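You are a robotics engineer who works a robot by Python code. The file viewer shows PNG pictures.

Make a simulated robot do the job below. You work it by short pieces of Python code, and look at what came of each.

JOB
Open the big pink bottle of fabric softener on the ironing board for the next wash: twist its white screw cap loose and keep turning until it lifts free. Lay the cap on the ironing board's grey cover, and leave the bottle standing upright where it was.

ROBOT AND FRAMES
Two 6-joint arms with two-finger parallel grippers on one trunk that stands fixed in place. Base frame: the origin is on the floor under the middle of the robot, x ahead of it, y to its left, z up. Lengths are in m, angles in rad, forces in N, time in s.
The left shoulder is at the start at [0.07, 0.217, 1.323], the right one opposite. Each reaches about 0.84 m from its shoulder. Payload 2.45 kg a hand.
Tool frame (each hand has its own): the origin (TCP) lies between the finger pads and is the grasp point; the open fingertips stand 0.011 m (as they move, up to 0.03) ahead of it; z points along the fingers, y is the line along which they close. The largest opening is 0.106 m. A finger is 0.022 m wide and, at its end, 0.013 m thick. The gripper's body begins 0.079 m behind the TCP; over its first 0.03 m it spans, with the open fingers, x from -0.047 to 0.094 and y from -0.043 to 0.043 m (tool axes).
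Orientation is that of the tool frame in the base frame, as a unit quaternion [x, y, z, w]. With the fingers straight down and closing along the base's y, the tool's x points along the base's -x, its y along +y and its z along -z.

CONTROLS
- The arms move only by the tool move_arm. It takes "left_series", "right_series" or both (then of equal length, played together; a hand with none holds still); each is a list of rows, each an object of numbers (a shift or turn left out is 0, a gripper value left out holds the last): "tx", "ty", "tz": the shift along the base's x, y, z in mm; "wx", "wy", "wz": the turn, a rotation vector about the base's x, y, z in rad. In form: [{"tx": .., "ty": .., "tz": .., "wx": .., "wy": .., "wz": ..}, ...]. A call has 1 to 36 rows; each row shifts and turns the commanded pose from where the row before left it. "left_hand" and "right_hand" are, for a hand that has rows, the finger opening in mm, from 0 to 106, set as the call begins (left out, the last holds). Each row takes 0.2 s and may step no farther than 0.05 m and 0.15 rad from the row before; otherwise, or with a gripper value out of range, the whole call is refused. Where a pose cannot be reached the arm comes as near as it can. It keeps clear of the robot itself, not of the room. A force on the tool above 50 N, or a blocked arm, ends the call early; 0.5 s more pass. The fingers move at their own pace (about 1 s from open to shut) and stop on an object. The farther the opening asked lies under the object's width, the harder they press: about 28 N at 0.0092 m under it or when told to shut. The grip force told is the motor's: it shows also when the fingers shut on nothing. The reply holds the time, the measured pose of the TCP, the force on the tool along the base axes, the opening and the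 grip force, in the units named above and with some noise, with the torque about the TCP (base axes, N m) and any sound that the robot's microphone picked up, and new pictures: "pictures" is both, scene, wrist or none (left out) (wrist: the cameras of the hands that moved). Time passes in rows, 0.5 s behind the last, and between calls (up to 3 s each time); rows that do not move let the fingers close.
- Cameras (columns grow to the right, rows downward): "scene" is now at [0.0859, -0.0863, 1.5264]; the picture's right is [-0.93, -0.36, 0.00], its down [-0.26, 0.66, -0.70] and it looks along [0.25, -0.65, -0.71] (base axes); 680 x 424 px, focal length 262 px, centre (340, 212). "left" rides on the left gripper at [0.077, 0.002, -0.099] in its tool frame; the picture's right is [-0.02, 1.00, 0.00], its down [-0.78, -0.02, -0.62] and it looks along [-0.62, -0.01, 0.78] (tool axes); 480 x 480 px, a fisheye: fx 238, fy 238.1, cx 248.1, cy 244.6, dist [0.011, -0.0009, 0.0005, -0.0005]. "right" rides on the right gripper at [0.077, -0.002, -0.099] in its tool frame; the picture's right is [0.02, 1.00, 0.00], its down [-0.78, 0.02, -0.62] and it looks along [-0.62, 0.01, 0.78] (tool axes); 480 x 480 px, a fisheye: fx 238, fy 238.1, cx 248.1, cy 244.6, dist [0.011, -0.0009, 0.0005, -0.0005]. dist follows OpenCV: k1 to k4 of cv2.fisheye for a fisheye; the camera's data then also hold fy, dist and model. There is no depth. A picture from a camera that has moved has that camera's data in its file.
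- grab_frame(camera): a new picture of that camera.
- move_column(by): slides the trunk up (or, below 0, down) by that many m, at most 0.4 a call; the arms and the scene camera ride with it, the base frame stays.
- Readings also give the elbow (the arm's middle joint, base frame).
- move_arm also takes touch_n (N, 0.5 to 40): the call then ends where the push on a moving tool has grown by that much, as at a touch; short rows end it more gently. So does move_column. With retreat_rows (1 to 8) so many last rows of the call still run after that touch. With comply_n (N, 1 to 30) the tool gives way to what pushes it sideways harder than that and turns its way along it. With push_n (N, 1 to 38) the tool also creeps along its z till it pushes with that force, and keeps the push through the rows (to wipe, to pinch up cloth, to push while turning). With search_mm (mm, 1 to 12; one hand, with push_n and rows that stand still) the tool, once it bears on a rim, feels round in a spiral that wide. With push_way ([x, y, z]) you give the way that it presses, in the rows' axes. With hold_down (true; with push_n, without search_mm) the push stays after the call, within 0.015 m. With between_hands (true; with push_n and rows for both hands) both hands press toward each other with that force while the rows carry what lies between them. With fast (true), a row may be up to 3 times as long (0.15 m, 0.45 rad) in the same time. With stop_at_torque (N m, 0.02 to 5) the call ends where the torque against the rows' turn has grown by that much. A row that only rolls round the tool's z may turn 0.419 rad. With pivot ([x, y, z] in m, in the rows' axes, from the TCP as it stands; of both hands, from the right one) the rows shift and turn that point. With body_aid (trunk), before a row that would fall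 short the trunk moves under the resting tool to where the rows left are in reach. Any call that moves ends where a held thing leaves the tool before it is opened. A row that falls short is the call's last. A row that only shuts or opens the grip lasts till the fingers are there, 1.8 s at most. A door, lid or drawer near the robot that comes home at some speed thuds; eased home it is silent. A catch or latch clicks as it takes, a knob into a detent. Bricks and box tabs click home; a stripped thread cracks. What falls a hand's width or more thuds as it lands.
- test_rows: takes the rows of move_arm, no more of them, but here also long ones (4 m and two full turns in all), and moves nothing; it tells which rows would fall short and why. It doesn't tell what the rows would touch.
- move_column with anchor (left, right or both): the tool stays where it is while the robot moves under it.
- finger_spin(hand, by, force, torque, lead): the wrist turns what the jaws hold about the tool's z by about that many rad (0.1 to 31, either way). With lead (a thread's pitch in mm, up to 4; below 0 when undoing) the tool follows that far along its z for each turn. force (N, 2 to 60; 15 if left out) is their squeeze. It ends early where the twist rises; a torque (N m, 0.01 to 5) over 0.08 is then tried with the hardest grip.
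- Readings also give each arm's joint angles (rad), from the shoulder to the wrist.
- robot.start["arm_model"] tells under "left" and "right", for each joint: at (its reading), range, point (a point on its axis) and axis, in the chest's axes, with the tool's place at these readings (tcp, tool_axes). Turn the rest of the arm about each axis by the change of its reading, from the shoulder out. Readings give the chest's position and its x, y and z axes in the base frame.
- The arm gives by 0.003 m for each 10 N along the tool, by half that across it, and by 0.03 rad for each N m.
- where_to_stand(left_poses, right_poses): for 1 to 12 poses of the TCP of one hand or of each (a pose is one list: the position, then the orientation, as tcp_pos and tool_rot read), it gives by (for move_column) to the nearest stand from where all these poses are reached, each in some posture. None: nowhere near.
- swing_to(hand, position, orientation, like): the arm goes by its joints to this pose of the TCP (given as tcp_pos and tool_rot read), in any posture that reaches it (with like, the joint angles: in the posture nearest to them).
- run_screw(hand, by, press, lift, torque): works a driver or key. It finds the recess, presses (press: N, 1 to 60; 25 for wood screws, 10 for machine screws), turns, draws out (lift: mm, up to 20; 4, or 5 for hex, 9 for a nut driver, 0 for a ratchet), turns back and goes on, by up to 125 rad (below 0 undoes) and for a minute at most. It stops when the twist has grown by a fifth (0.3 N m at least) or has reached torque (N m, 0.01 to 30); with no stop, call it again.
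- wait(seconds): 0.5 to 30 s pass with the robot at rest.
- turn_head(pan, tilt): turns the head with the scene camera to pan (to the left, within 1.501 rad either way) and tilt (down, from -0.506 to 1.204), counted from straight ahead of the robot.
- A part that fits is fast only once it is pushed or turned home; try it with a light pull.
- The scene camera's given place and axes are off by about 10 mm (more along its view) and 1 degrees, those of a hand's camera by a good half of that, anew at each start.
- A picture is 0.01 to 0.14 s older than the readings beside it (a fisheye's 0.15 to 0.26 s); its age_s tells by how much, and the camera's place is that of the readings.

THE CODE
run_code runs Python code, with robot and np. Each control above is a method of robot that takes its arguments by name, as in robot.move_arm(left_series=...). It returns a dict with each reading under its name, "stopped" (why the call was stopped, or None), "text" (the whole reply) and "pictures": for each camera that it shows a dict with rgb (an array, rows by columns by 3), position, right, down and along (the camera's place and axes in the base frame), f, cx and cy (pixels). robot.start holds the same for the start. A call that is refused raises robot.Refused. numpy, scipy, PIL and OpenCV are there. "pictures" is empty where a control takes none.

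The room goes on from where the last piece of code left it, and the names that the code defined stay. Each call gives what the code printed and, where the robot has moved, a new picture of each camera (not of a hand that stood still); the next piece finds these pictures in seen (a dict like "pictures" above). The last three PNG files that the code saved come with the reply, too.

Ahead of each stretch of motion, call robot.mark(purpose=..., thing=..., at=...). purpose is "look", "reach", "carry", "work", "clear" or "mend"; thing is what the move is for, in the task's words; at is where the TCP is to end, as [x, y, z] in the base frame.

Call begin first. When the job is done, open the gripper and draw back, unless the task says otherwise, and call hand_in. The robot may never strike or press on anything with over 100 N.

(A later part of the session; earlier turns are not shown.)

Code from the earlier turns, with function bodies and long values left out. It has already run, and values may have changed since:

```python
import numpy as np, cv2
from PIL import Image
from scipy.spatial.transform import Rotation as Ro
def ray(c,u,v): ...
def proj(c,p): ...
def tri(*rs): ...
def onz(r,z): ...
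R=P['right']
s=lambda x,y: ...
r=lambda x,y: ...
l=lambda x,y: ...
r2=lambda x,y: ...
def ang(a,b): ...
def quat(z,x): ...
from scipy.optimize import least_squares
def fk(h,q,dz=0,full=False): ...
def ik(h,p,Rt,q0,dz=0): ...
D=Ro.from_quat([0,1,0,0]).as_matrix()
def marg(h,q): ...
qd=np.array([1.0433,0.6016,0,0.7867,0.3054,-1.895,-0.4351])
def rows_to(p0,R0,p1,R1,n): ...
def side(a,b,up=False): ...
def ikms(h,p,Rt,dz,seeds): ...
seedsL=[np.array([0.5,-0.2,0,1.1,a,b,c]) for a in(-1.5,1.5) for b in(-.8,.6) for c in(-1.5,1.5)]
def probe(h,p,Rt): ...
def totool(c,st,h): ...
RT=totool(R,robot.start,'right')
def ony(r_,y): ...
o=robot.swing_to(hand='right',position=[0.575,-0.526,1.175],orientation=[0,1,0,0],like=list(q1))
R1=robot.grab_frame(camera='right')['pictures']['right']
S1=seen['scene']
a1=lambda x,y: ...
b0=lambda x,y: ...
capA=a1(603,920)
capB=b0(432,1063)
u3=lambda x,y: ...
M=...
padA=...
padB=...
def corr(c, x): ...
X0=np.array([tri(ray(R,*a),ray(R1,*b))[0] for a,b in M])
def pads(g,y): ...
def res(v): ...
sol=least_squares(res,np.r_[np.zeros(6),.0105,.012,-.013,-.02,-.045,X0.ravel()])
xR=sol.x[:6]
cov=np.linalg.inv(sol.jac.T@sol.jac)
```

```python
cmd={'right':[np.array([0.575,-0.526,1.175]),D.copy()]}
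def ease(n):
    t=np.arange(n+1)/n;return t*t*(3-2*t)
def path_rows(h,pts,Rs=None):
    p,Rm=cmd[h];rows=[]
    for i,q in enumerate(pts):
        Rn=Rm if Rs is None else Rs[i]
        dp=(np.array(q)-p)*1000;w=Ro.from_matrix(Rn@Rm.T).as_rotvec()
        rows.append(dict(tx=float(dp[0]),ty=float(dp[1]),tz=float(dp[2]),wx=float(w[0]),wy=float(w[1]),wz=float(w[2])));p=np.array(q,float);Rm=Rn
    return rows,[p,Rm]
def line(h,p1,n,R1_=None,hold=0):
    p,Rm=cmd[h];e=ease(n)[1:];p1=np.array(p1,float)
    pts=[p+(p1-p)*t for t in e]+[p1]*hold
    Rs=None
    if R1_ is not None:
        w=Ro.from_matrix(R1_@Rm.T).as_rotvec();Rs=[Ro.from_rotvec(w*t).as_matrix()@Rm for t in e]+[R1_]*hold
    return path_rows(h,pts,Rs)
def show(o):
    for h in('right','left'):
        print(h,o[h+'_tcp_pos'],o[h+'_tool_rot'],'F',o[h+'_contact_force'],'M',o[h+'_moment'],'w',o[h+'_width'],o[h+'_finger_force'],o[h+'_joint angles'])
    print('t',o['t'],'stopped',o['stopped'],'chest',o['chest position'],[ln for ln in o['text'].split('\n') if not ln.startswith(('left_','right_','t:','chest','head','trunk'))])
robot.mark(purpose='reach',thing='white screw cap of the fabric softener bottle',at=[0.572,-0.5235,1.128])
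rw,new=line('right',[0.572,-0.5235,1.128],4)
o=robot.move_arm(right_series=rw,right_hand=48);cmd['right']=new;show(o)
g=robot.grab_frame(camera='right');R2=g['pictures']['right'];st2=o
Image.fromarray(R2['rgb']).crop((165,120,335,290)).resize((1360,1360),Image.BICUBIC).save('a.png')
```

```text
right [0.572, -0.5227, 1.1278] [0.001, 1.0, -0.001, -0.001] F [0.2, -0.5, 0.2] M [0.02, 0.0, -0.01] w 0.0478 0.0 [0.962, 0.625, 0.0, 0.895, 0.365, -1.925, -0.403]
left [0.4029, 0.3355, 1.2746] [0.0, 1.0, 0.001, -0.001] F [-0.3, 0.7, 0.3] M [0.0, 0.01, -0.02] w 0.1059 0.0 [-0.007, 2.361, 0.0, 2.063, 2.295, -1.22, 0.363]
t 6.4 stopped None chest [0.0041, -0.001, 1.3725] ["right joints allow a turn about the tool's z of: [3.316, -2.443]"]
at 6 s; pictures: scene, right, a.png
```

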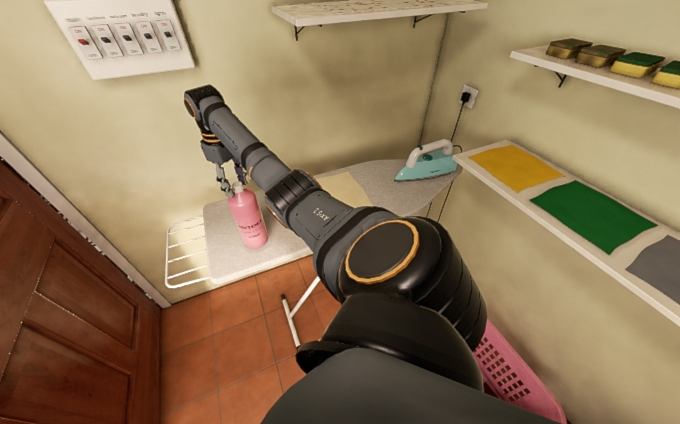

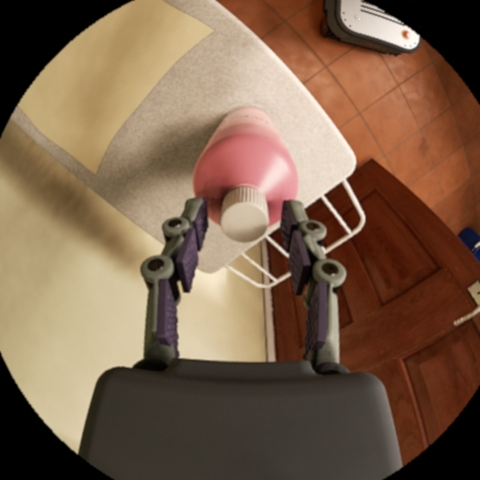

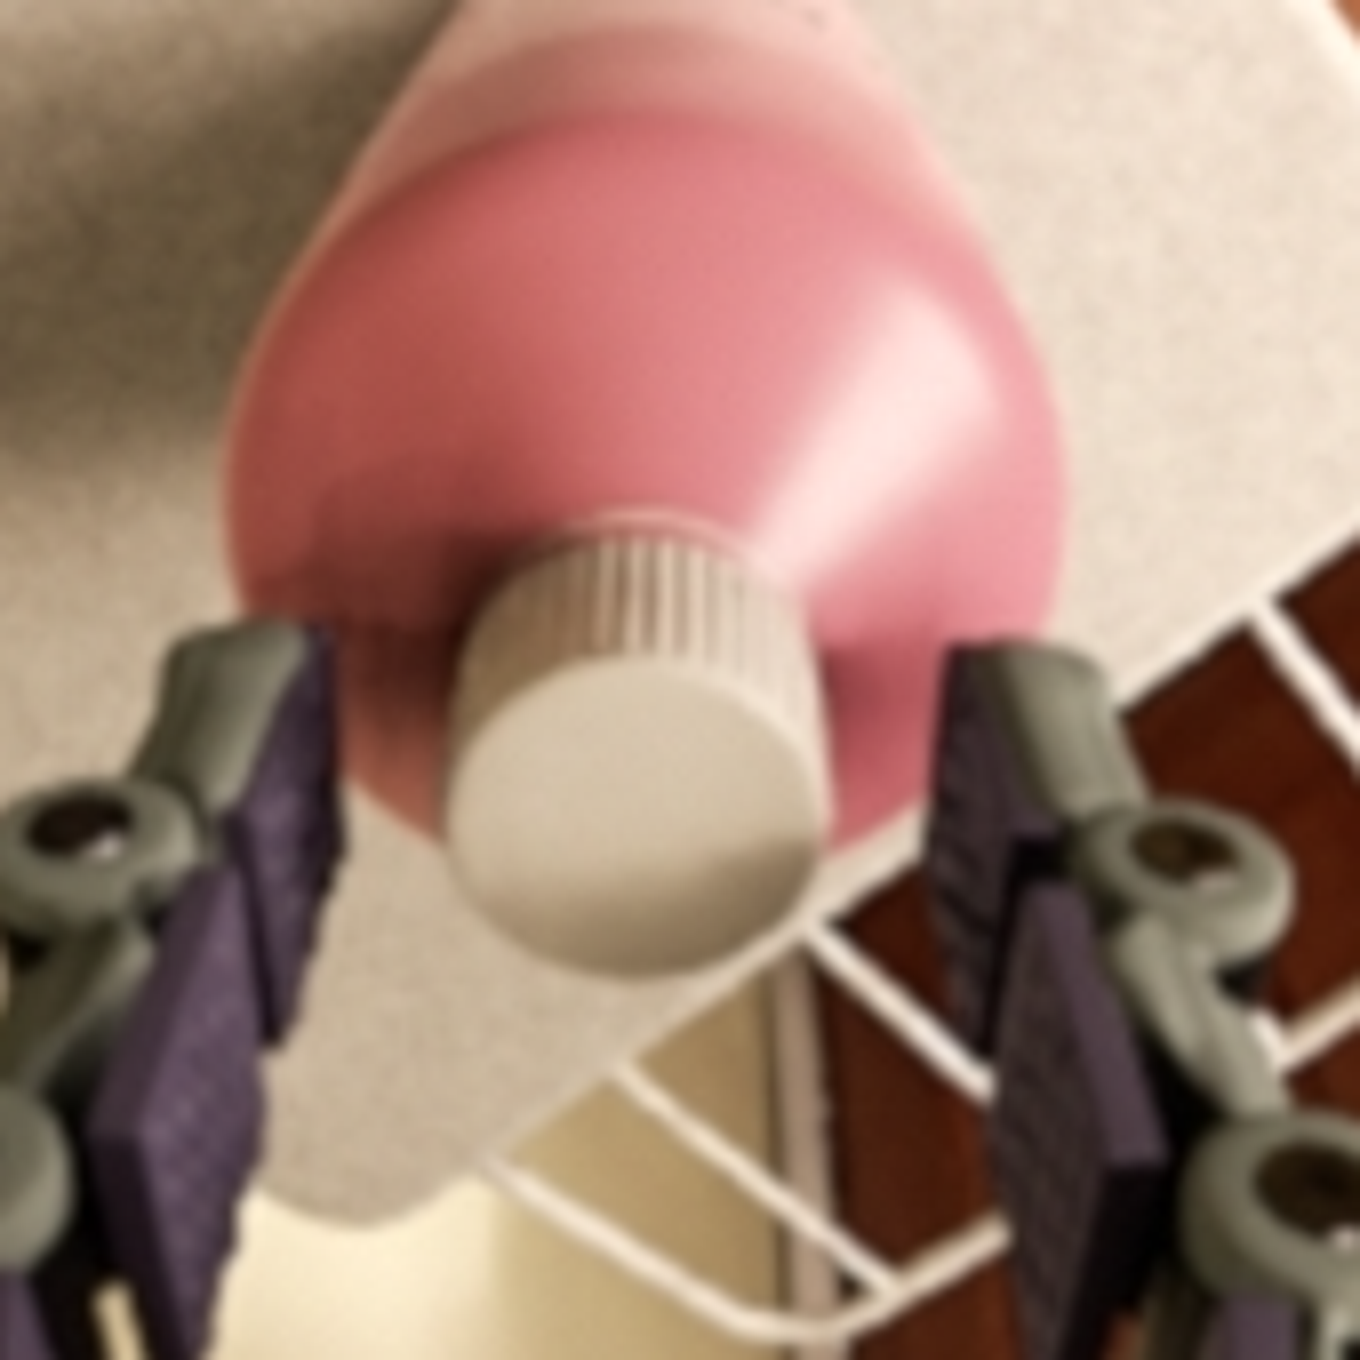

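```python
a2=lambda x,y:(165+x/8-.5,120+y/8-.5)
C0,C1,C2=corr(R,xR),corr(R1,xR),corr(R2,xR)
rim1=[a1(*p) for p in ((605,745),(500,778),(430,850),(412,920),(450,1030),(520,1078),(690,1075),(765,1015),(793,920),(760,820),(690,765))]
rim2=[a2(*p) for p in ((640,655),(540,682),(470,750),(446,820),(480,910),(560,965),(640,980),(730,958),(800,900),(825,830),(800,750),(730,680))]
bot2=[a2(*p) for p in ((640,533),(560,548),(500,590),(720,548),(780,590))]
sh2=[a2(*p) for p in ((645,110),(500,140),(380,210),(225,480),(1068,490),(245,610),(1050,620))]
def circ_res(c,pts,cx,cy,z,rad):
    P_=np.array([onz(ray(c,*p),z) for p in pts]);return (np.hypot(P_[:,0]-cx,P_[:,1]-cy)-rad)*1000
def f(v):
    cx,cy,z,rad,zb,zs,rs=v
    return np.r_[circ_res(C1,rim1,cx,cy,z,rad),circ_res(C2,rim2,cx,cy,z,rad),circ_res(C2,bot2,cx,cy,zb,rad),0.3*circ_res(C2,sh2,cx,cy,zs,rs)]
so=least_squares(f,[.572,-.523,1.1,.015,1.08,1.04,.04]);print(so.x,f(so.x).round(1))
print('tri',tri(ray(C0,*capB),ray(C1,*capA),ray(C2,*a2(636,820))))
CT=corr(totool(R2,st2,'right'),xR)
def onx(r_,x):
    o_,d=r_;return o_+d*(x-o_[0])/d[0]
for p,x in(((335,628),.01),((950,648),.01),((345,835),-.01),((925,850),-.01),((240,820),.01),((1015,840),.01)): print(onx(ray(CT,*a2(*p)),x))
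for z in (1.095,1.10,1.105): 
    ff=least_squares(lambda v:circ_res(C2,rim2,v[0],v[1],z,v[2]),[.57,-.52,.015]);print(z,ff.x)
```

```text
[ 0.5682 -0.5235  1.1129  0.0139  1.0917  1.0616  0.0404] [ 0.3  0.   0.2  0.3  0.4  0.2 -0.   0.1 -0.1  0.1  0.2  0.2 -0.3 -0.6
 -0.2 -0.1 -0.1  0.  -0.1 -0.1 -0.1 -0.5 -0.  -0.2 -0.1  0.1  0.1  0.4
  0.2 -0.  -0.2 -0.1  0.1 -0.1  0.1]
tri (array([ 0.5707, -0.523 ,  1.1069]), [0.001, 0.0007, 0.0008])
[ 0.01   -0.0248  0.0332]
[0.01   0.0237 0.0327]
[-0.01   -0.0253  0.0337]
[-0.01    0.024   0.0337]
[ 0.01   -0.0272  0.0053]
[0.01   0.0247 0.0053]
1.095 [ 0.58   -0.5234  0.0158]
1.1 [ 0.5767 -0.5234  0.0152]
1.105 [ 0.5735 -0.5234  0.0146]
at 6 s; pictures: none, as the robot has not moved
```

```python
RL=side(-65,15);WL=np.array([0.62,-0.085,0.955])
pre=WL-RL[:,2]*0.11
qg=ikms('left',pre,RL,0.05,seedsL)[0];print(pre,qg)
robot.mark(purpose='reach',thing='body of the fabric softener bottle, to hold it',at=[float(v) for v in pre])
o=robot.swing_to(hand='left',position=[float(v) for v in pre],orientation=[float(v) for v in Ro.from_matrix(RL).as_quat()],like=[float(v) for v in qg]);show(o)
cmd['left']=[pre.copy(),RL.copy()]
rw,_=line('left',WL,5);print(robot.test_rows(left_series=rw)['text'])
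G=np.array([0.5705,-0.5238,1.123])
def carry_pts(G,W,n=16,lift=0.025):
    sh=np.array([0.071,-0.217]);a0=np.arctan2(*(G[:2]-sh)[::-1]);a1_=np.arctan2(*(W[:2]-sh)[::-1])
    r0=np.linalg.norm(G[:2]-sh);r1=np.linalg.norm(W[:2]-sh);pts=[]
    for t in ease(n)[1:]:
        a=a0+(a1_-a0)*t;u=np.clip((t-.6)/.4,0,1);u=u*u*(3-2*u)
        rr=r0+(0.598-r0)*min(1,t/.2);rr=rr+(r1-rr)*u
        pts.append(np.array([sh[0]+rr*np.cos(a),sh[1]+rr*np.sin(a),(G[2]+lift)+(W[2]-G[2]-lift)*u]))
    return pts
WR=np.array([0.62,-0.085,1.075])
pts=[G+[0,0,.006],G+[0,0,.018],G+[0,0,.025]]+carry_pts(G,WR)
rw,_=path_rows('right',[G]+pts);print(np.array(pts));print(robot.test_rows(right_series=rw)['text'])
```

```text
[0.5751 0.0113 0.9835] [ 0.2366 -0.0361  0.      1.2639  1.2786 -1.1212 -1.5219]
right [0.571, -0.5243, 1.128] [0.001, 1.0, -0.001, -0.001] F [-0.1, -0.4, -0.2] M [0.0, 0.03, 0.01] w 0.0478 0.1 [0.963, 0.627, 0.0, 0.901, 0.365, -1.932, -0.401]
left [0.5755, 0.0121, 0.9831] [0.426, 0.671, -0.326, 0.512] F [0.2, 0.3, -0.1] M [0.01, -0.01, 0.01] w 0.1059 0.0 [0.215, -0.035, 0.0, 1.309, 1.269, -1.127, -1.497]
t 11.7 stopped None chest [0.0051, -0.0016, 1.3709] []
every row is in reach
[[ 0.5705 -0.5238  1.129 ]
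 [ 0.5705 -0.5238  1.141 ]
 [ 0.5705 -0.5238  1.148 ]
 [ 0.5738 -0.5197  1.148 ]
 [ 0.5828 -0.508   1.148 ]
 [ 0.5963 -0.4893  1.148 ]
 [ 0.6127 -0.4641  1.148 ]
 [ 0.6289 -0.4323  1.148 ]
 [ 0.642  -0.3948  1.148 ]
 [ 0.6531 -0.3538  1.148 ]
 [ 0.6616 -0.3108  1.148 ]
 [ 0.6669 -0.2672  1.148 ]
 [ 0.6652 -0.2247  1.1398]
 [ 0.6554 -0.1857  1.1202]
 [ 0.6433 -0.152   1.0997]
 [ 0.6326 -0.1244  1.0849]
 [ 0.6252 -0.1034  1.0773]
 [ 0.6212 -0.0898  1.0752]
 [ 0.62   -0.085   1.075 ]]
every row is in reach
at 12 s; pictures: scene, left
```

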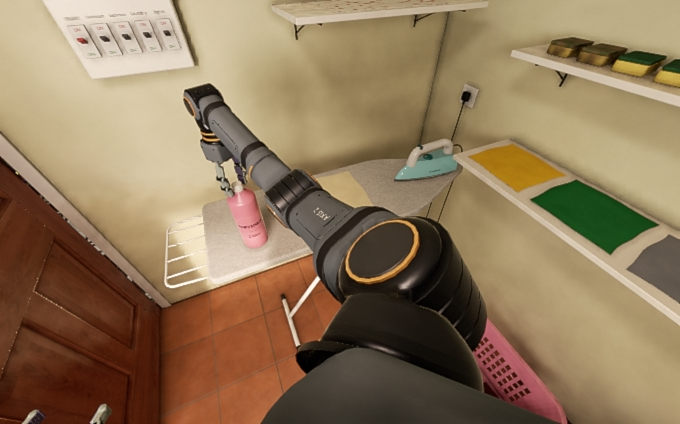

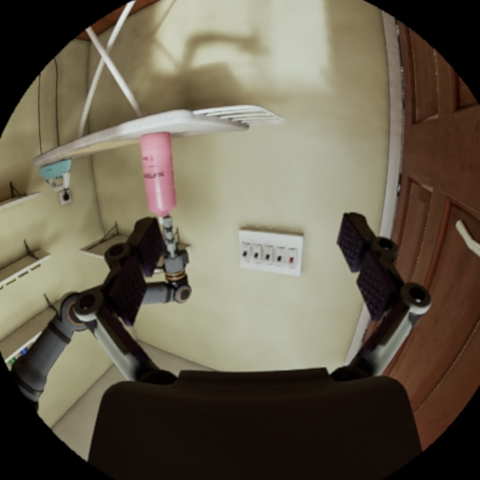

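```python
L1=robot.grab_frame(camera='left')['pictures']['left']
acc=np.mean([robot.grab_frame(camera='left')['pictures']['left']['rgb'] for _ in range(4)],0).astype(np.uint8)
Image.fromarray(acc).crop((135,190,195,260)).resize((1080,1260),Image.BICUBIC).save('a.png')
acc=np.mean([robot.grab_frame(camera='scene')['pictures']['scene']['rgb'] for _ in range(4)],0).astype(np.uint8)
Image.fromarray(acc).crop((205,155,265,215)).resize((1200,1200),Image.BICUBIC).save('b.png')
print(proj(L1,[[.5705,-.5238,z] for z in (1.11,1.098,1.088,1.06,0.86)]))
```

```text
[[165.7243 217.8744]
 [165.1745 213.6644]
 [164.7246 210.125 ]
 [163.5083 200.0754]
 [157.3314 125.0689]]
at 12 s; pictures: a.png, b.png
```

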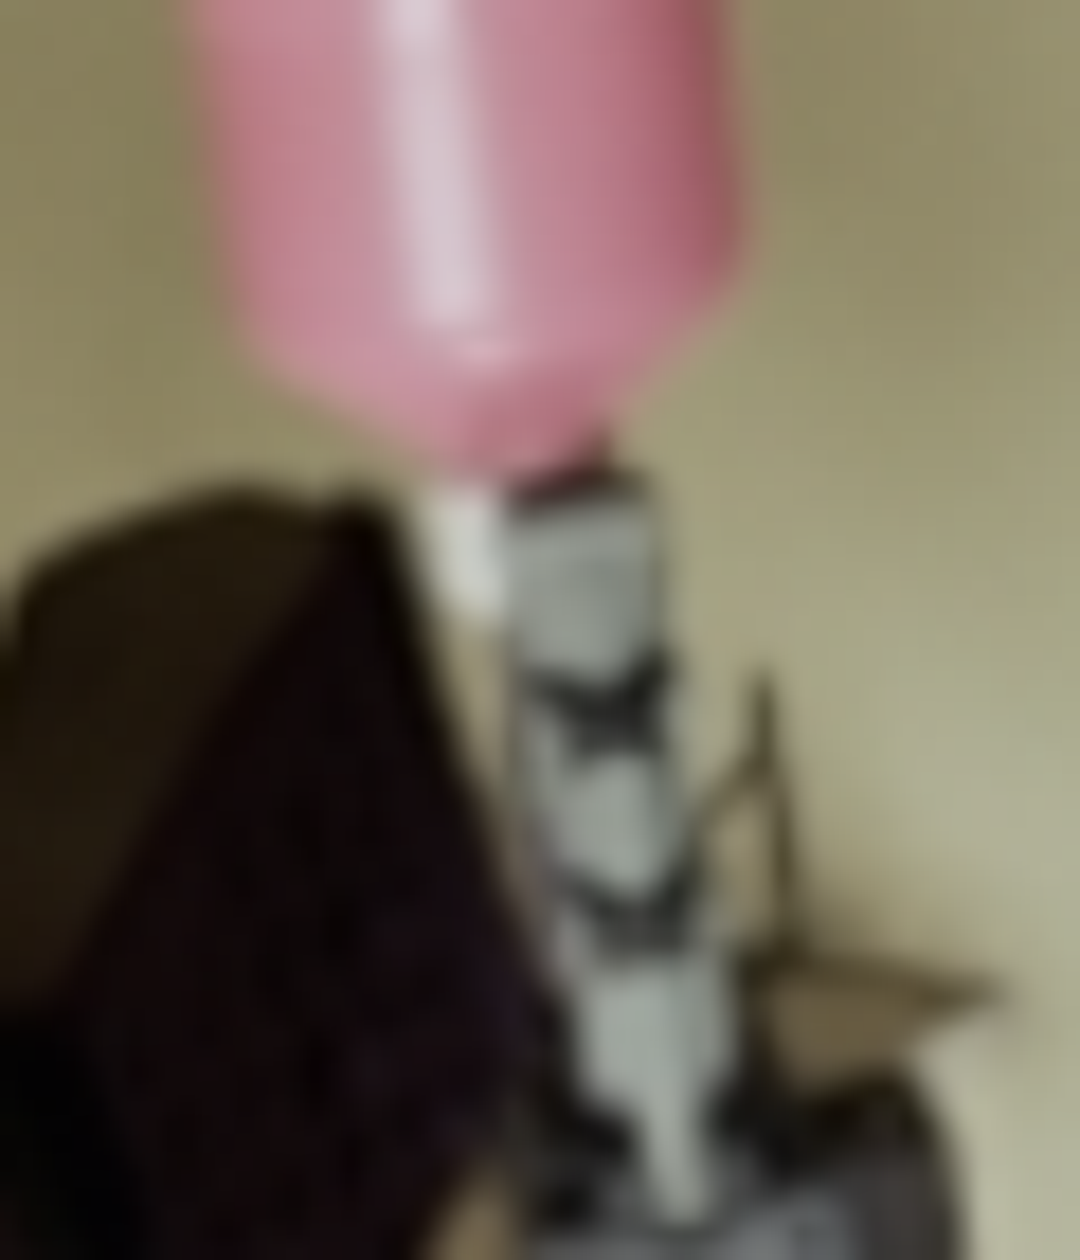

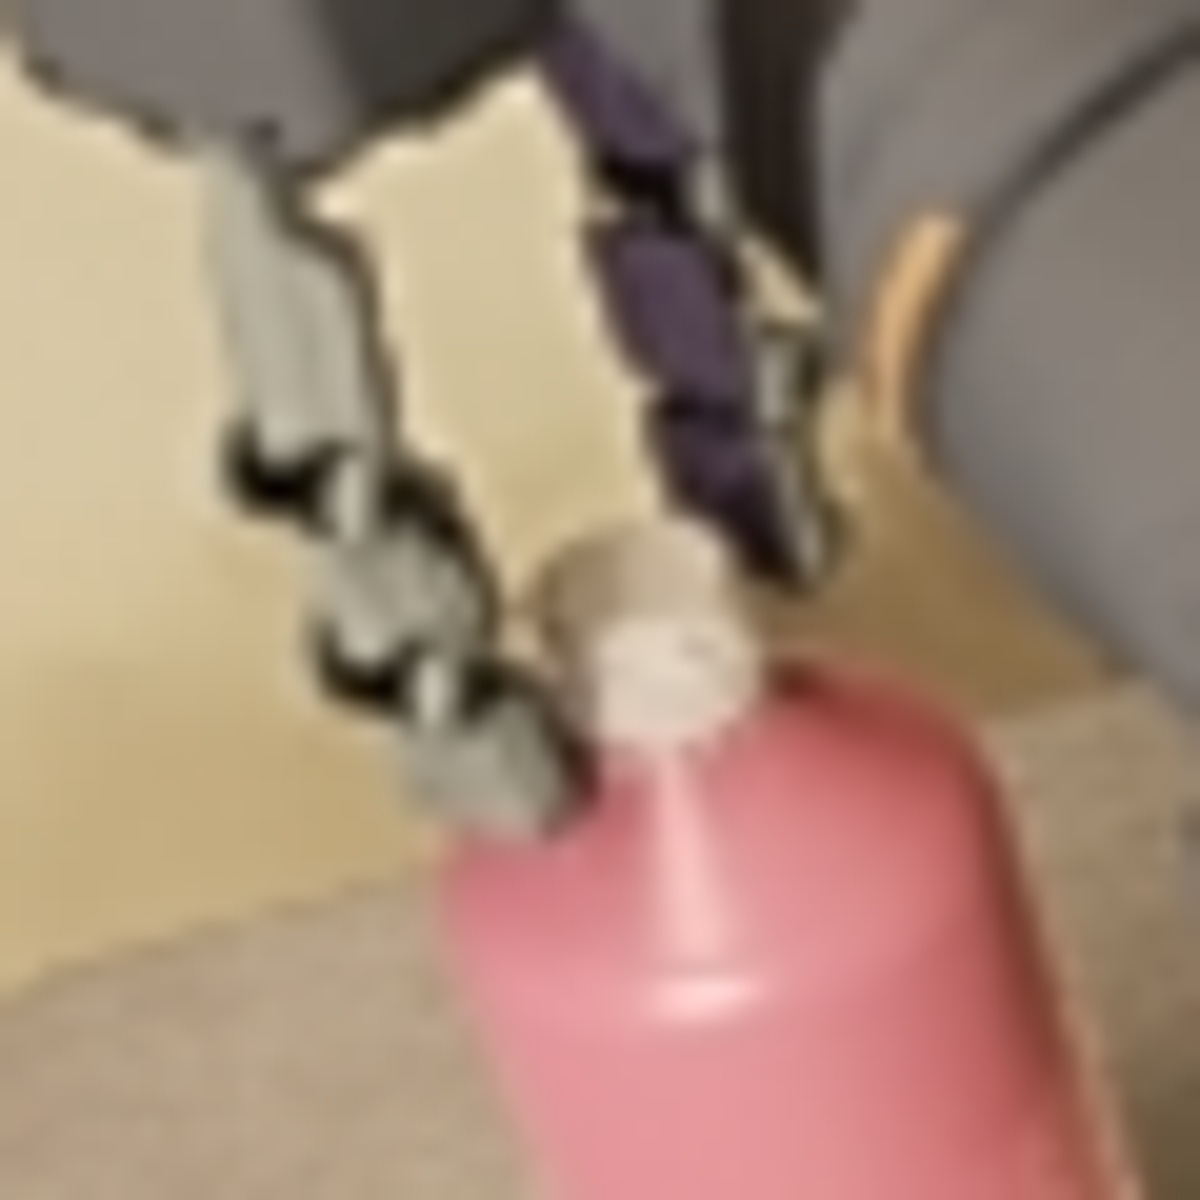

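```python
from PIL import ImageDraw
def avg(cam,n=5):
    fr=[robot.grab_frame(camera=cam) for _ in range(n)]
    c=dict(fr[0]['pictures'][cam])
    for k in('position','right','down','along','rgb'): c[k]=np.mean([f_['pictures'][cam][k] for f_ in fr],0)
    c['rgb']=c['rgb'].astype(np.uint8);return c
La,Sa,Ra=avg('left'),avg('scene'),avg('right')
def circ(c_,rad,n=60):
    t=np.linspace(0,2*np.pi,n);return np.c_[c_[0]+rad*np.cos(t),c_[1]+rad*np.sin(t),np.full(n,c_[2])]
def overlay(c,box,k,curves,name,shift=(0,0)):
    im=Image.fromarray(c['rgb']).crop(box).resize(((box[2]-box[0])*k,(box[3]-box[1])*k),Image.BICUBIC);d=ImageDraw.Draw(im)
    for P_,col in curves:
        uv=(proj(c,P_)+shift-box[:2]+.5)*k;d.line([tuple(u) for u in uv],fill=col,width=2)
    im.save(name)
tcp=np.array([0.5715,-0.5237,1.128])
def fing(tcp,w,tip=0.030):
    cv=[]
    for sg in(1,-1):
        y0=sg*w/2;y1=sg*(w/2+.013)
        cv.append((tcp+np.array([[.011,y0,-tip],[-.011,y0,-tip],[-.011,y1,-tip],[.011,y1,-tip],[.011,y0,-tip],[.011,y0,-tip+.027],[-.011,y0,-tip+.027],[-.011,y0,-tip]]),'cyan'))
    return cv
def capc(z,col):
    x=0.5735-(z-1.105)*0.65;rad=0.0146-(z-1.105)*.12;h=rad*1.53
    return [(circ([x,-.5234,z],rad),col),(circ([x,-.5234,z-h],rad),col)]
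cv=fing(tcp,.048)+capc(1.108,'red')+capc(1.120,'lime')
overlay(La,(135,190,195,260),18,cv,'a.png');overlay(Sa,(205,155,265,215),20,cv,'b.png');overlay(corr(Ra,xR),(165,120,335,290),7,cv,'c.png')
```

```text
at 12 s; pictures: a.png, b.png, c.png
```

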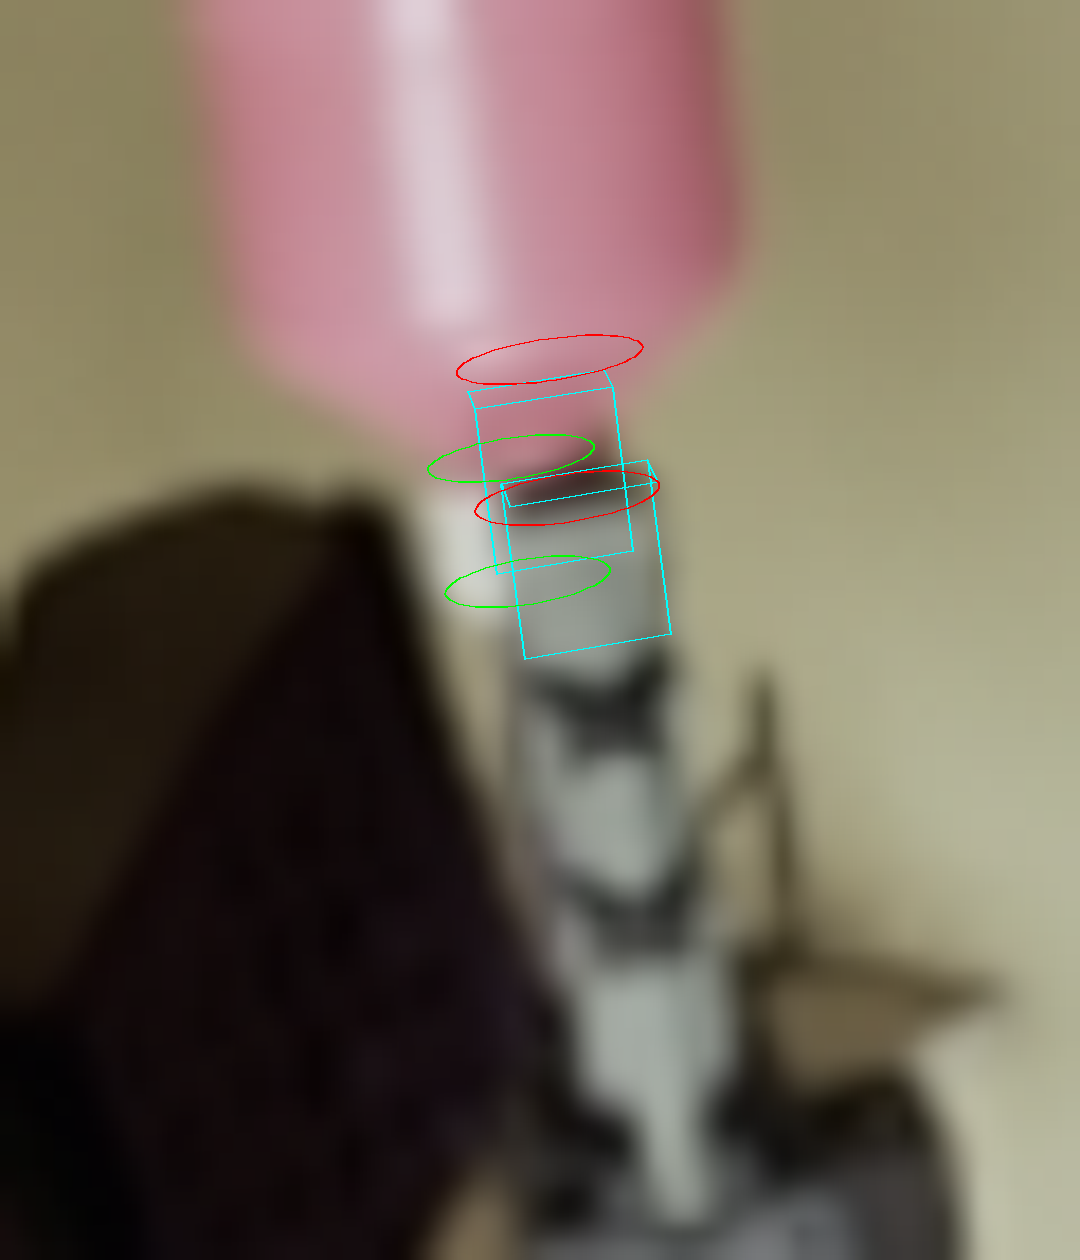

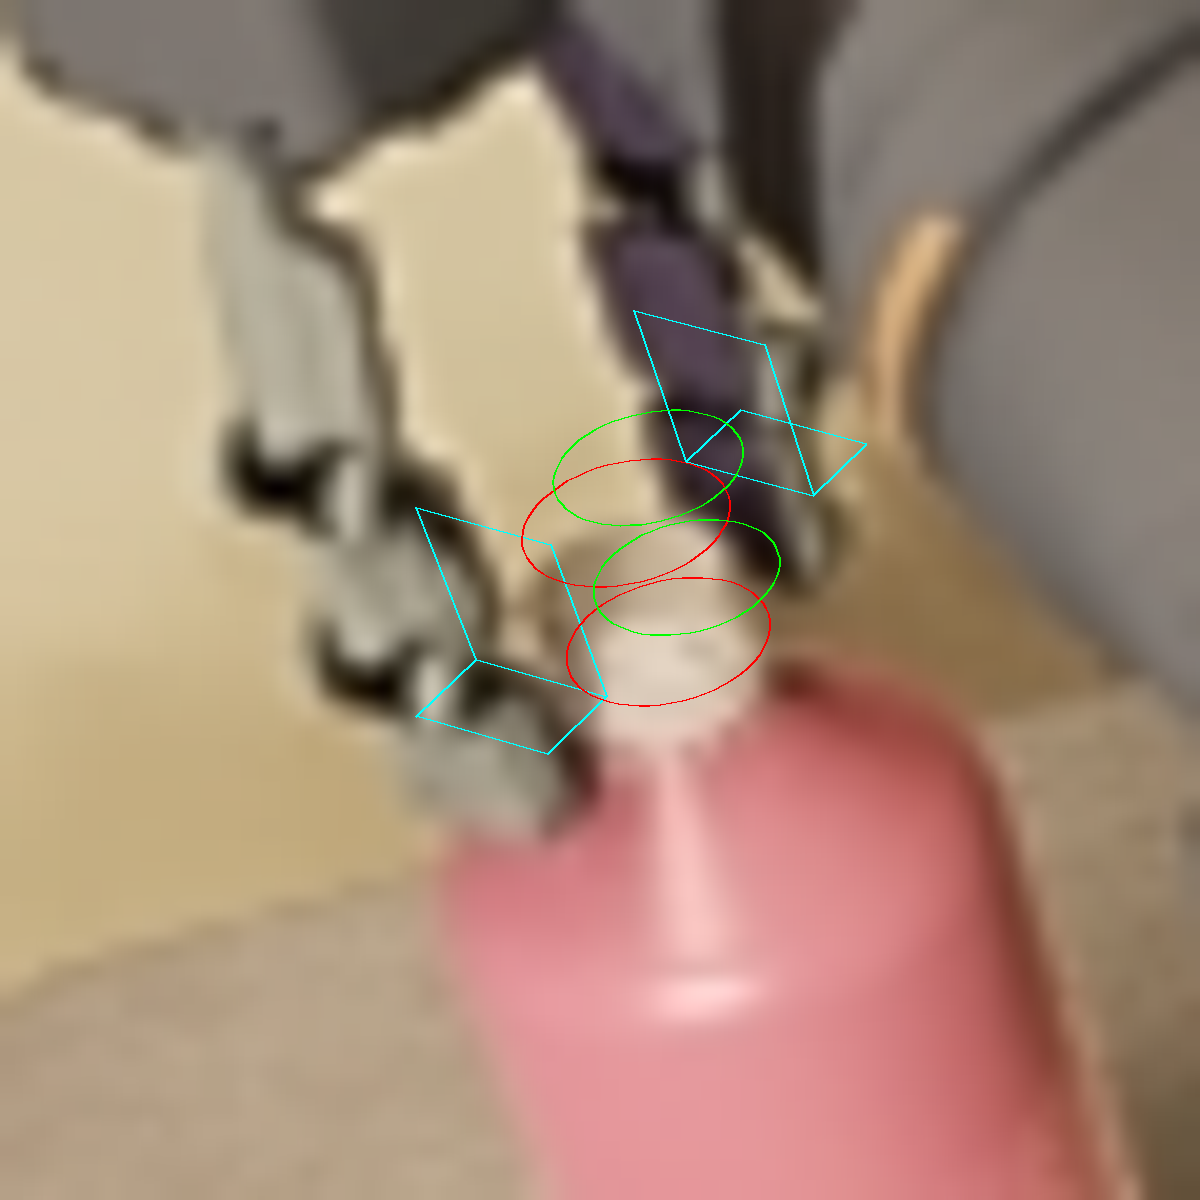

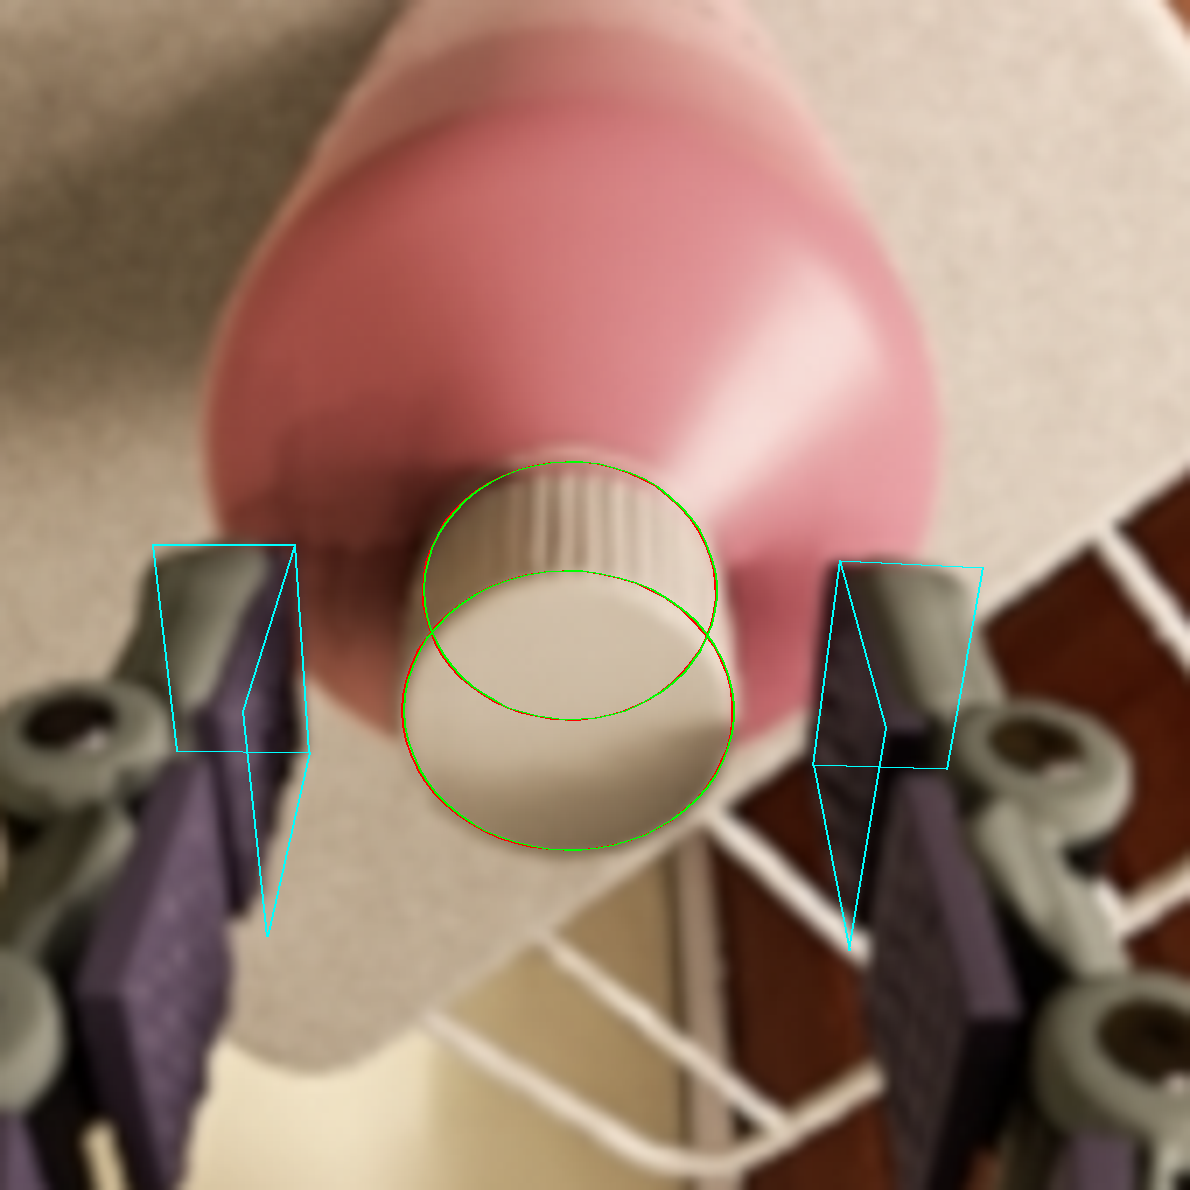

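```python
G=np.array([0.5652,-0.5232,1.132])
robot.mark(purpose='reach',thing='white screw cap of the fabric softener bottle',at=[float(v) for v in G])
rw,new=line('right',G,2)
o=robot.move_arm(right_series=rw);cmd['right']=new;show(o)
o=robot.move_arm(right_series=[{}],right_hand=0);show(o)
Rb=avg('right',3);Lb=avg('left',3)
Image.fromarray(Rb['rgb']).crop((165,120,335,290)).resize((1190,1190),Image.BICUBIC).save('a.png')
Image.fromarray(Lb['rgb']).crop((135,190,195,260)).resize((1080,1260),Image.BICUBIC).save('b.png')
```

```text
right [0.5654, -0.5229, 1.1321] [0.0, 1.0, -0.001, -0.001] F [-0.4, -0.5, 0.0] M [0.03, -0.05, 0.0] w 0.0478 0.1 [0.935, 0.642, 0.0, 0.956, 0.394, -1.96, -0.386]
left [0.5753, 0.012, 0.9833] [0.426, 0.671, -0.326, 0.512] F [-0.1, -0.3, 0.0] M [0.0, 0.02, 0.0] w 0.1059 0.0 [0.216, -0.035, 0.0, 1.307, 1.269, -1.127, -1.499]
t 12.5 stopped None chest [0.0048, -0.0017, 1.3709] ["right joints allow a turn about the tool's z of: [3.316, -2.618]"]
right [0.5659, -0.5231, 1.1326] [0.0, 1.0, 0.0, -0.002] F [0.2, 0.9, -0.4] M [-0.02, 0.0, -0.01] w 0.0273 27.7 [0.942, 0.642, 0.0, 0.944, 0.389, -1.96, -0.391]
left [0.5756, 0.0123, 0.9832] [0.425, 0.67, -0.327, 0.513] F [0.9, -0.4, 0.9] M [0.0, -0.01, -0.01] w 0.1059 0.1 [0.216, -0.035, 0.0, 1.307, 1.269, -1.127, -1.499]
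t 13.3 stopped None chest [0.0051, -0.0013, 1.3709] ["right joints allow a turn about the tool's z of: [3.316, -2.618]"]
at 13 s; pictures: scene, right, a.png, b.png
```

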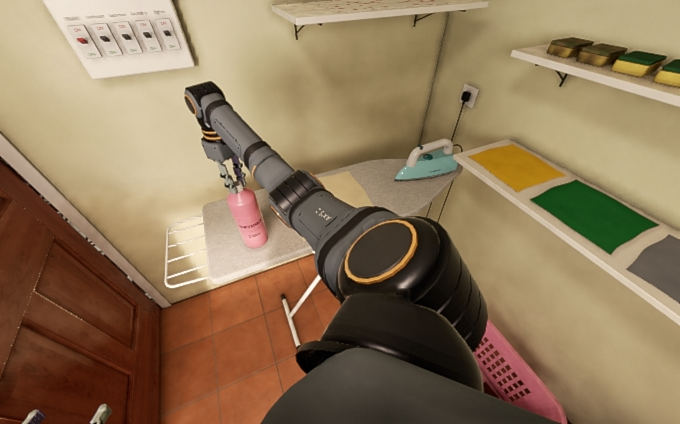

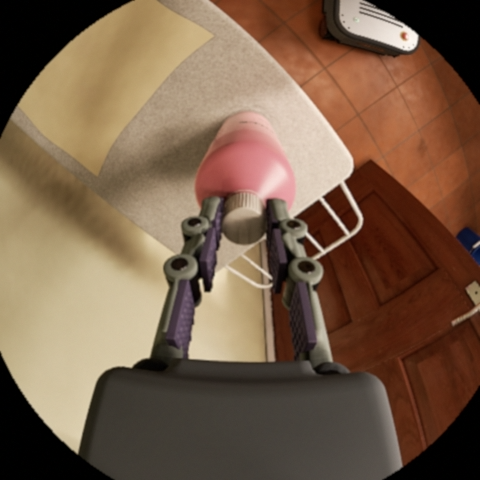

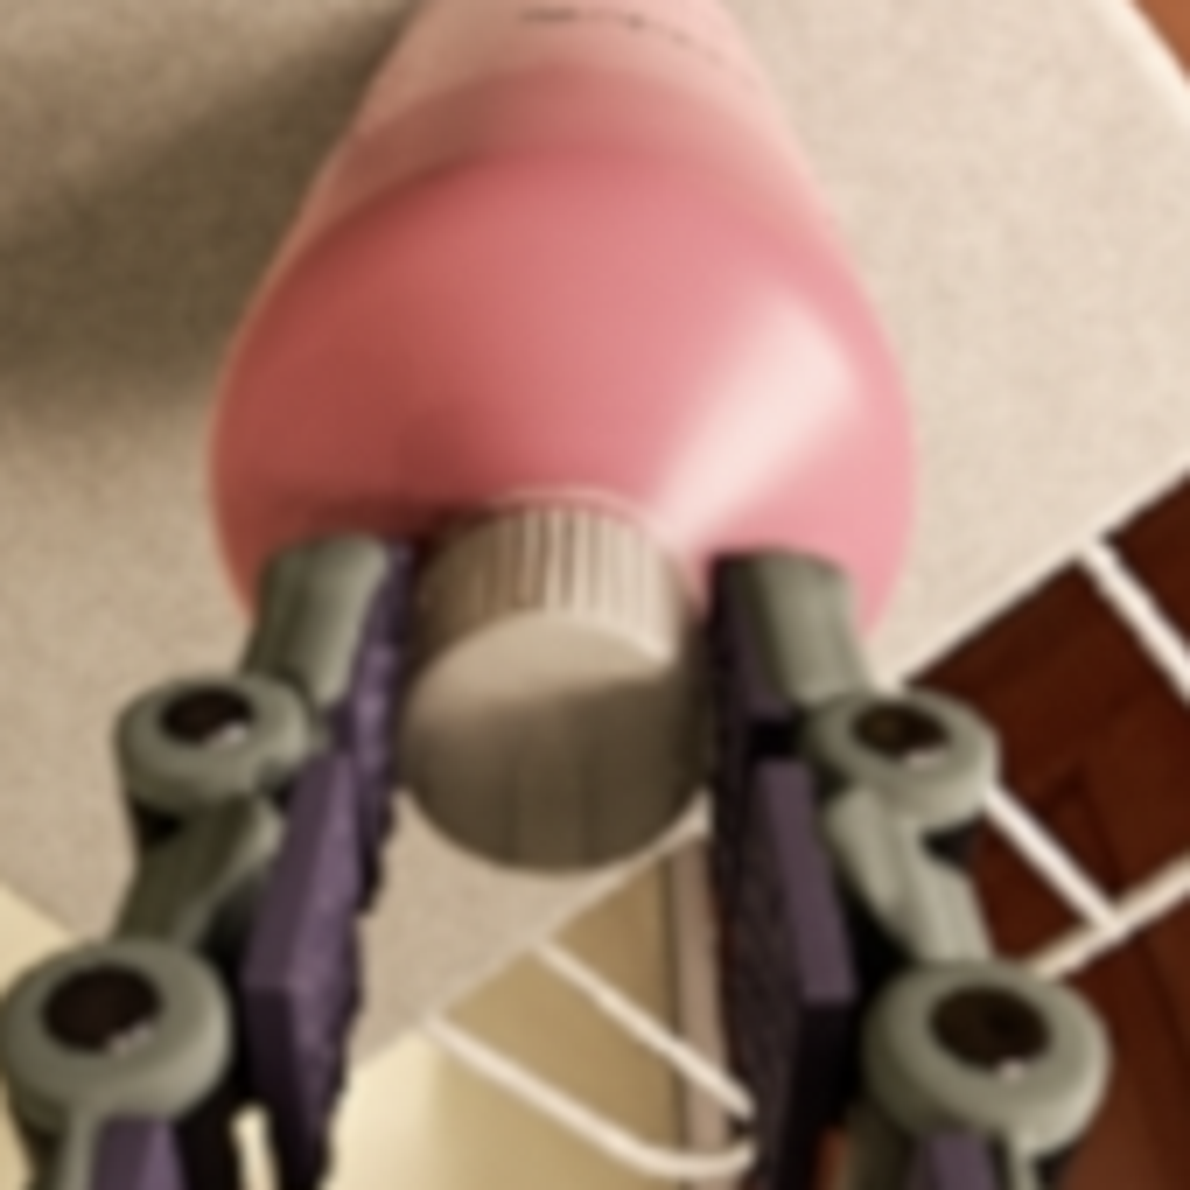

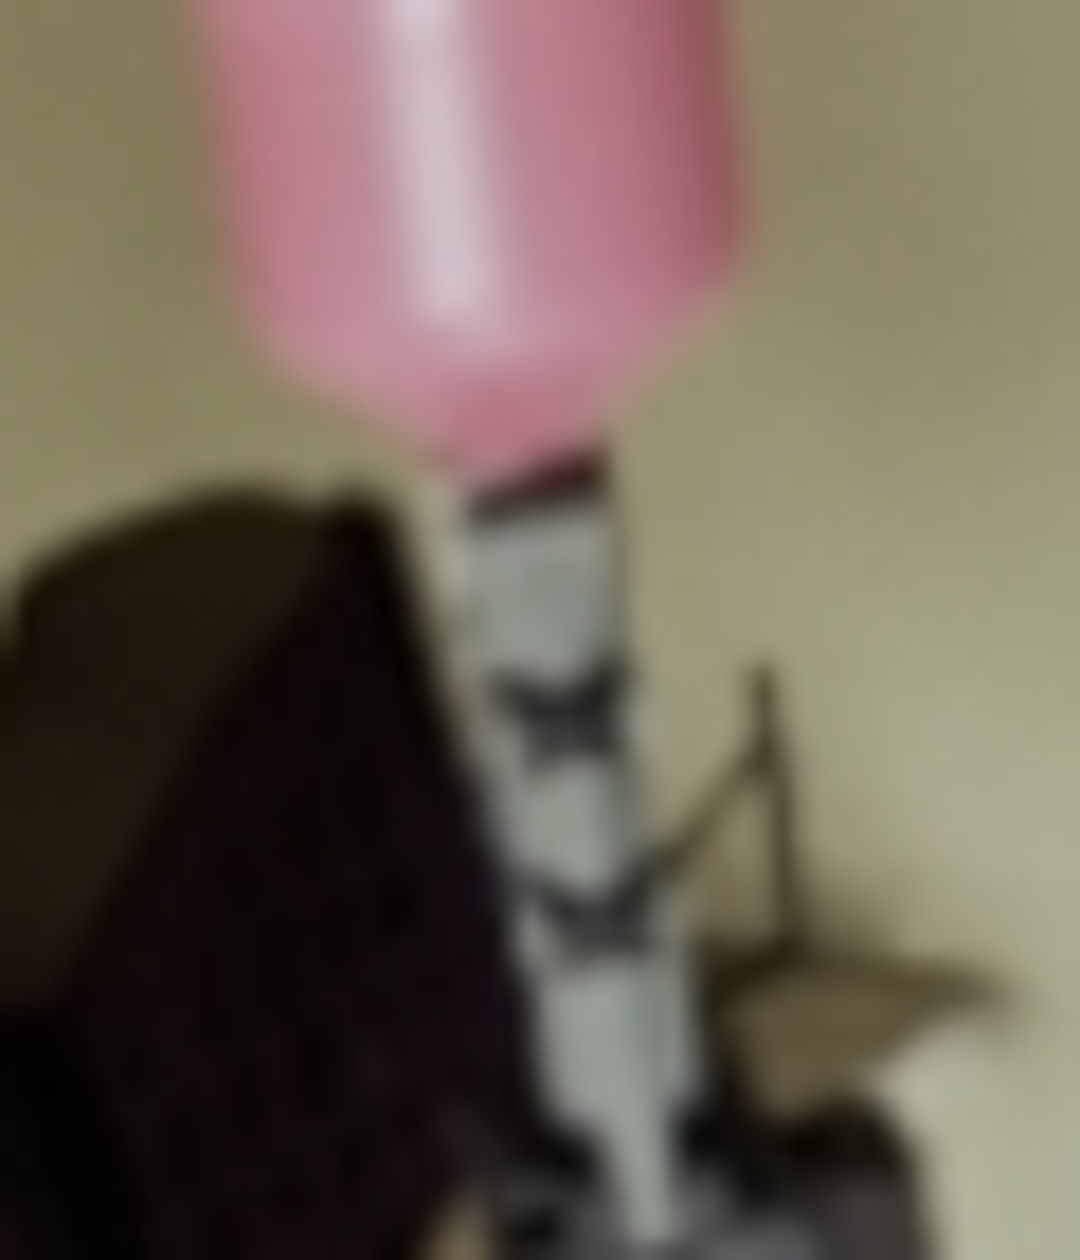

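```python
G=cmd['right'][0].copy();G0=G.copy()
up=G+[0.008,-0.005,0.022]
lift=[G+[0,0,.005],G+[0.002,-0.001,.014],up]
def arc_pts(A,W,n=16,rmid=0.603):
    sh=np.array([0.072,-0.217]);a0=np.arctan2(*(A[:2]-sh)[::-1]);a1_=np.arctan2(*(W[:2]-sh)[::-1])
    r0=np.linalg.norm(A[:2]-sh);r1=np.linalg.norm(W[:2]-sh);pts=[]
    sm=lambda u:(lambda x:x*x*(3-2*x))(np.clip(u,0,1))
    for t in ease(n)[1:]:
        a=a0+(a1_-a0)*t;u=sm((t-.55)/.45)
        rr=r0+(rmid-r0)*sm(t/.3);rr=rr+(r1-rr)*u
        pts.append(np.array([sh[0]+rr*np.cos(a),sh[1]+rr*np.sin(a),A[2]+(W[2]-A[2])*u]))
    return pts
car=arc_pts(up,WR,18)
rw,_=path_rows('right',lift+car);tx=robot.test_rows(right_series=rw)['text'];print(tx)
for p in car[::3]: print(p,ik('right',p,D,qd,0.047)[0])
if 'every row' in tx:
    robot.mark(purpose='carry',thing='fabric softener bottle, to the left hand',at=[float(v) for v in WR])
    rw,new=path_rows('right',lift)
    o=robot.move_arm(right_series=rw);cmd['right']=new;show(o)
```

```text
every row is in reach
[ 0.5754 -0.5247  1.154 ] [ 1.07    0.6056  0.      0.8129  0.2982 -1.9451 -0.4338]
[ 0.6062 -0.4788  1.154 ] [ 1.13    0.4942  0.      0.7568  0.2177 -1.926  -0.3765]
[ 0.6499 -0.3891  1.154 ] [ 1.2166  0.3061  0.      0.652   0.1101 -1.8819 -0.2541]
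[ 0.6717 -0.2735  1.1528] [ 1.2248  0.0995  0.      0.6587  0.0356 -1.8847 -0.0825]
[ 0.6484 -0.1667  1.105 ] [ 1.0163 -0.0962  0.      0.9001 -0.0537 -1.9178  0.0638]
[ 0.624  -0.0998  1.0763] [ 0.9005 -0.2374  0.      0.9969 -0.1553 -1.9072  0.136 ]
right [0.5725, -0.5266, 1.155] [0.0, 1.0, 0.001, -0.003] F [0.3, 0.7, -7.7] M [0.0, -0.03, -0.02] w 0.0273 28.0 [1.031, 0.628, 0.0, 0.881, 0.335, -1.979, -0.421]
left [0.576, 0.0116, 0.9829] [0.427, 0.67, -0.327, 0.512] F [0.9, -0.3, -0.5] M [-0.01, -0.04, 0.0] w 0.1059 0.1 [0.215, -0.033, 0.0, 1.311, 1.271, -1.127, -1.497]
t 15.4 stopped None chest [0.0055, -0.0032, 1.3693] ["right joints allow a turn about the tool's z of: [3.316, -2.443]"]
at 15 s; pictures: scene, right
```

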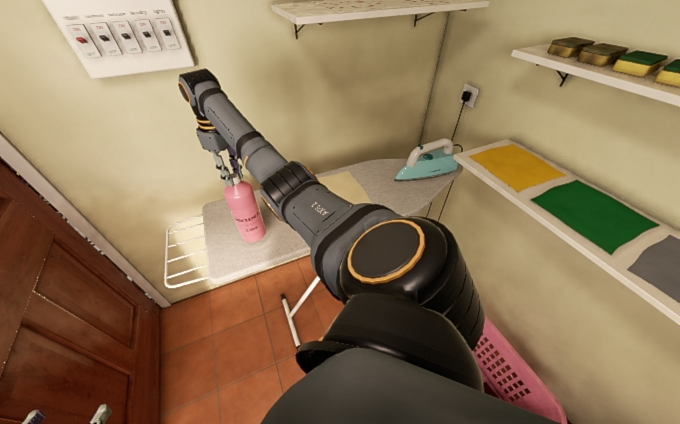

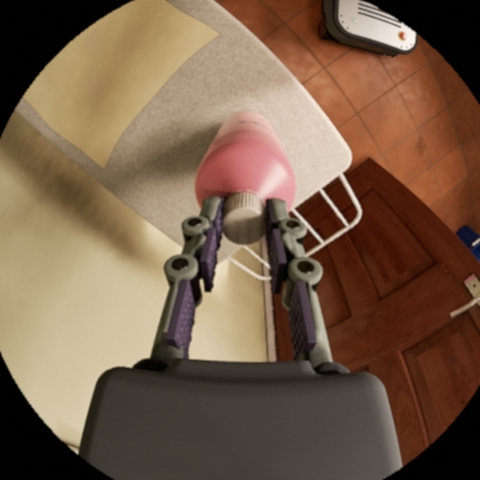

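```python
rw,new=path_rows('right',car)
o=robot.move_arm(right_series=rw);cmd['right']=new;show(o)
o=robot.turn_head(pan=-0.12,tilt=0.72);show(o)
Lc=avg('left',3);Rc=avg('right',3);Sc=avg('scene',3)
Image.fromarray(Lc['rgb']).resize((1200,1200),Image.BICUBIC).save('a.png')
```

```text
right [0.6208, -0.0844, 1.0755] [0.0, 1.0, 0.001, 0.0] F [0.6, -0.3, -8.5] M [-0.02, 0.0, -0.02] w 0.0273 27.3 [0.867, -0.276, 0.0, 1.052, -0.188, -1.93, 0.145]
left [0.5758, 0.0121, 0.9831] [0.426, 0.67, -0.328, 0.512] F [-0.2, 0.1, -0.6] M [0.0, 0.03, 0.0] w 0.1059 0.1 [0.213, -0.035, 0.0, 1.312, 1.267, -1.127, -1.497]
t 20.6 stopped None chest [0.007, 0.0018, 1.3706] ["right joints allow a turn about the tool's z of: [2.793, -3.142]"]
right [0.6209, -0.0847, 1.0755] [0.0, 1.0, 0.001, 0.0] F [-0.1, 0.3, -7.1] M [0.01, 0.01, -0.02] w 0.0273 27.9 [0.867, -0.276, 0.0, 1.052, -0.188, -1.93, 0.145]
left [0.5757, 0.0121, 0.9831] [0.426, 0.67, -0.328, 0.512] F [-0.2, 0.4, 0.4] M [-0.01, 0.0, 0.0] w 0.1059 0.0 [0.213, -0.035, 0.0, 1.312, 1.267, -1.127, -1.497]
t 22.3 stopped None chest [0.007, 0.0018, 1.3706] []
at 22 s; pictures: scene, right, a.png
```

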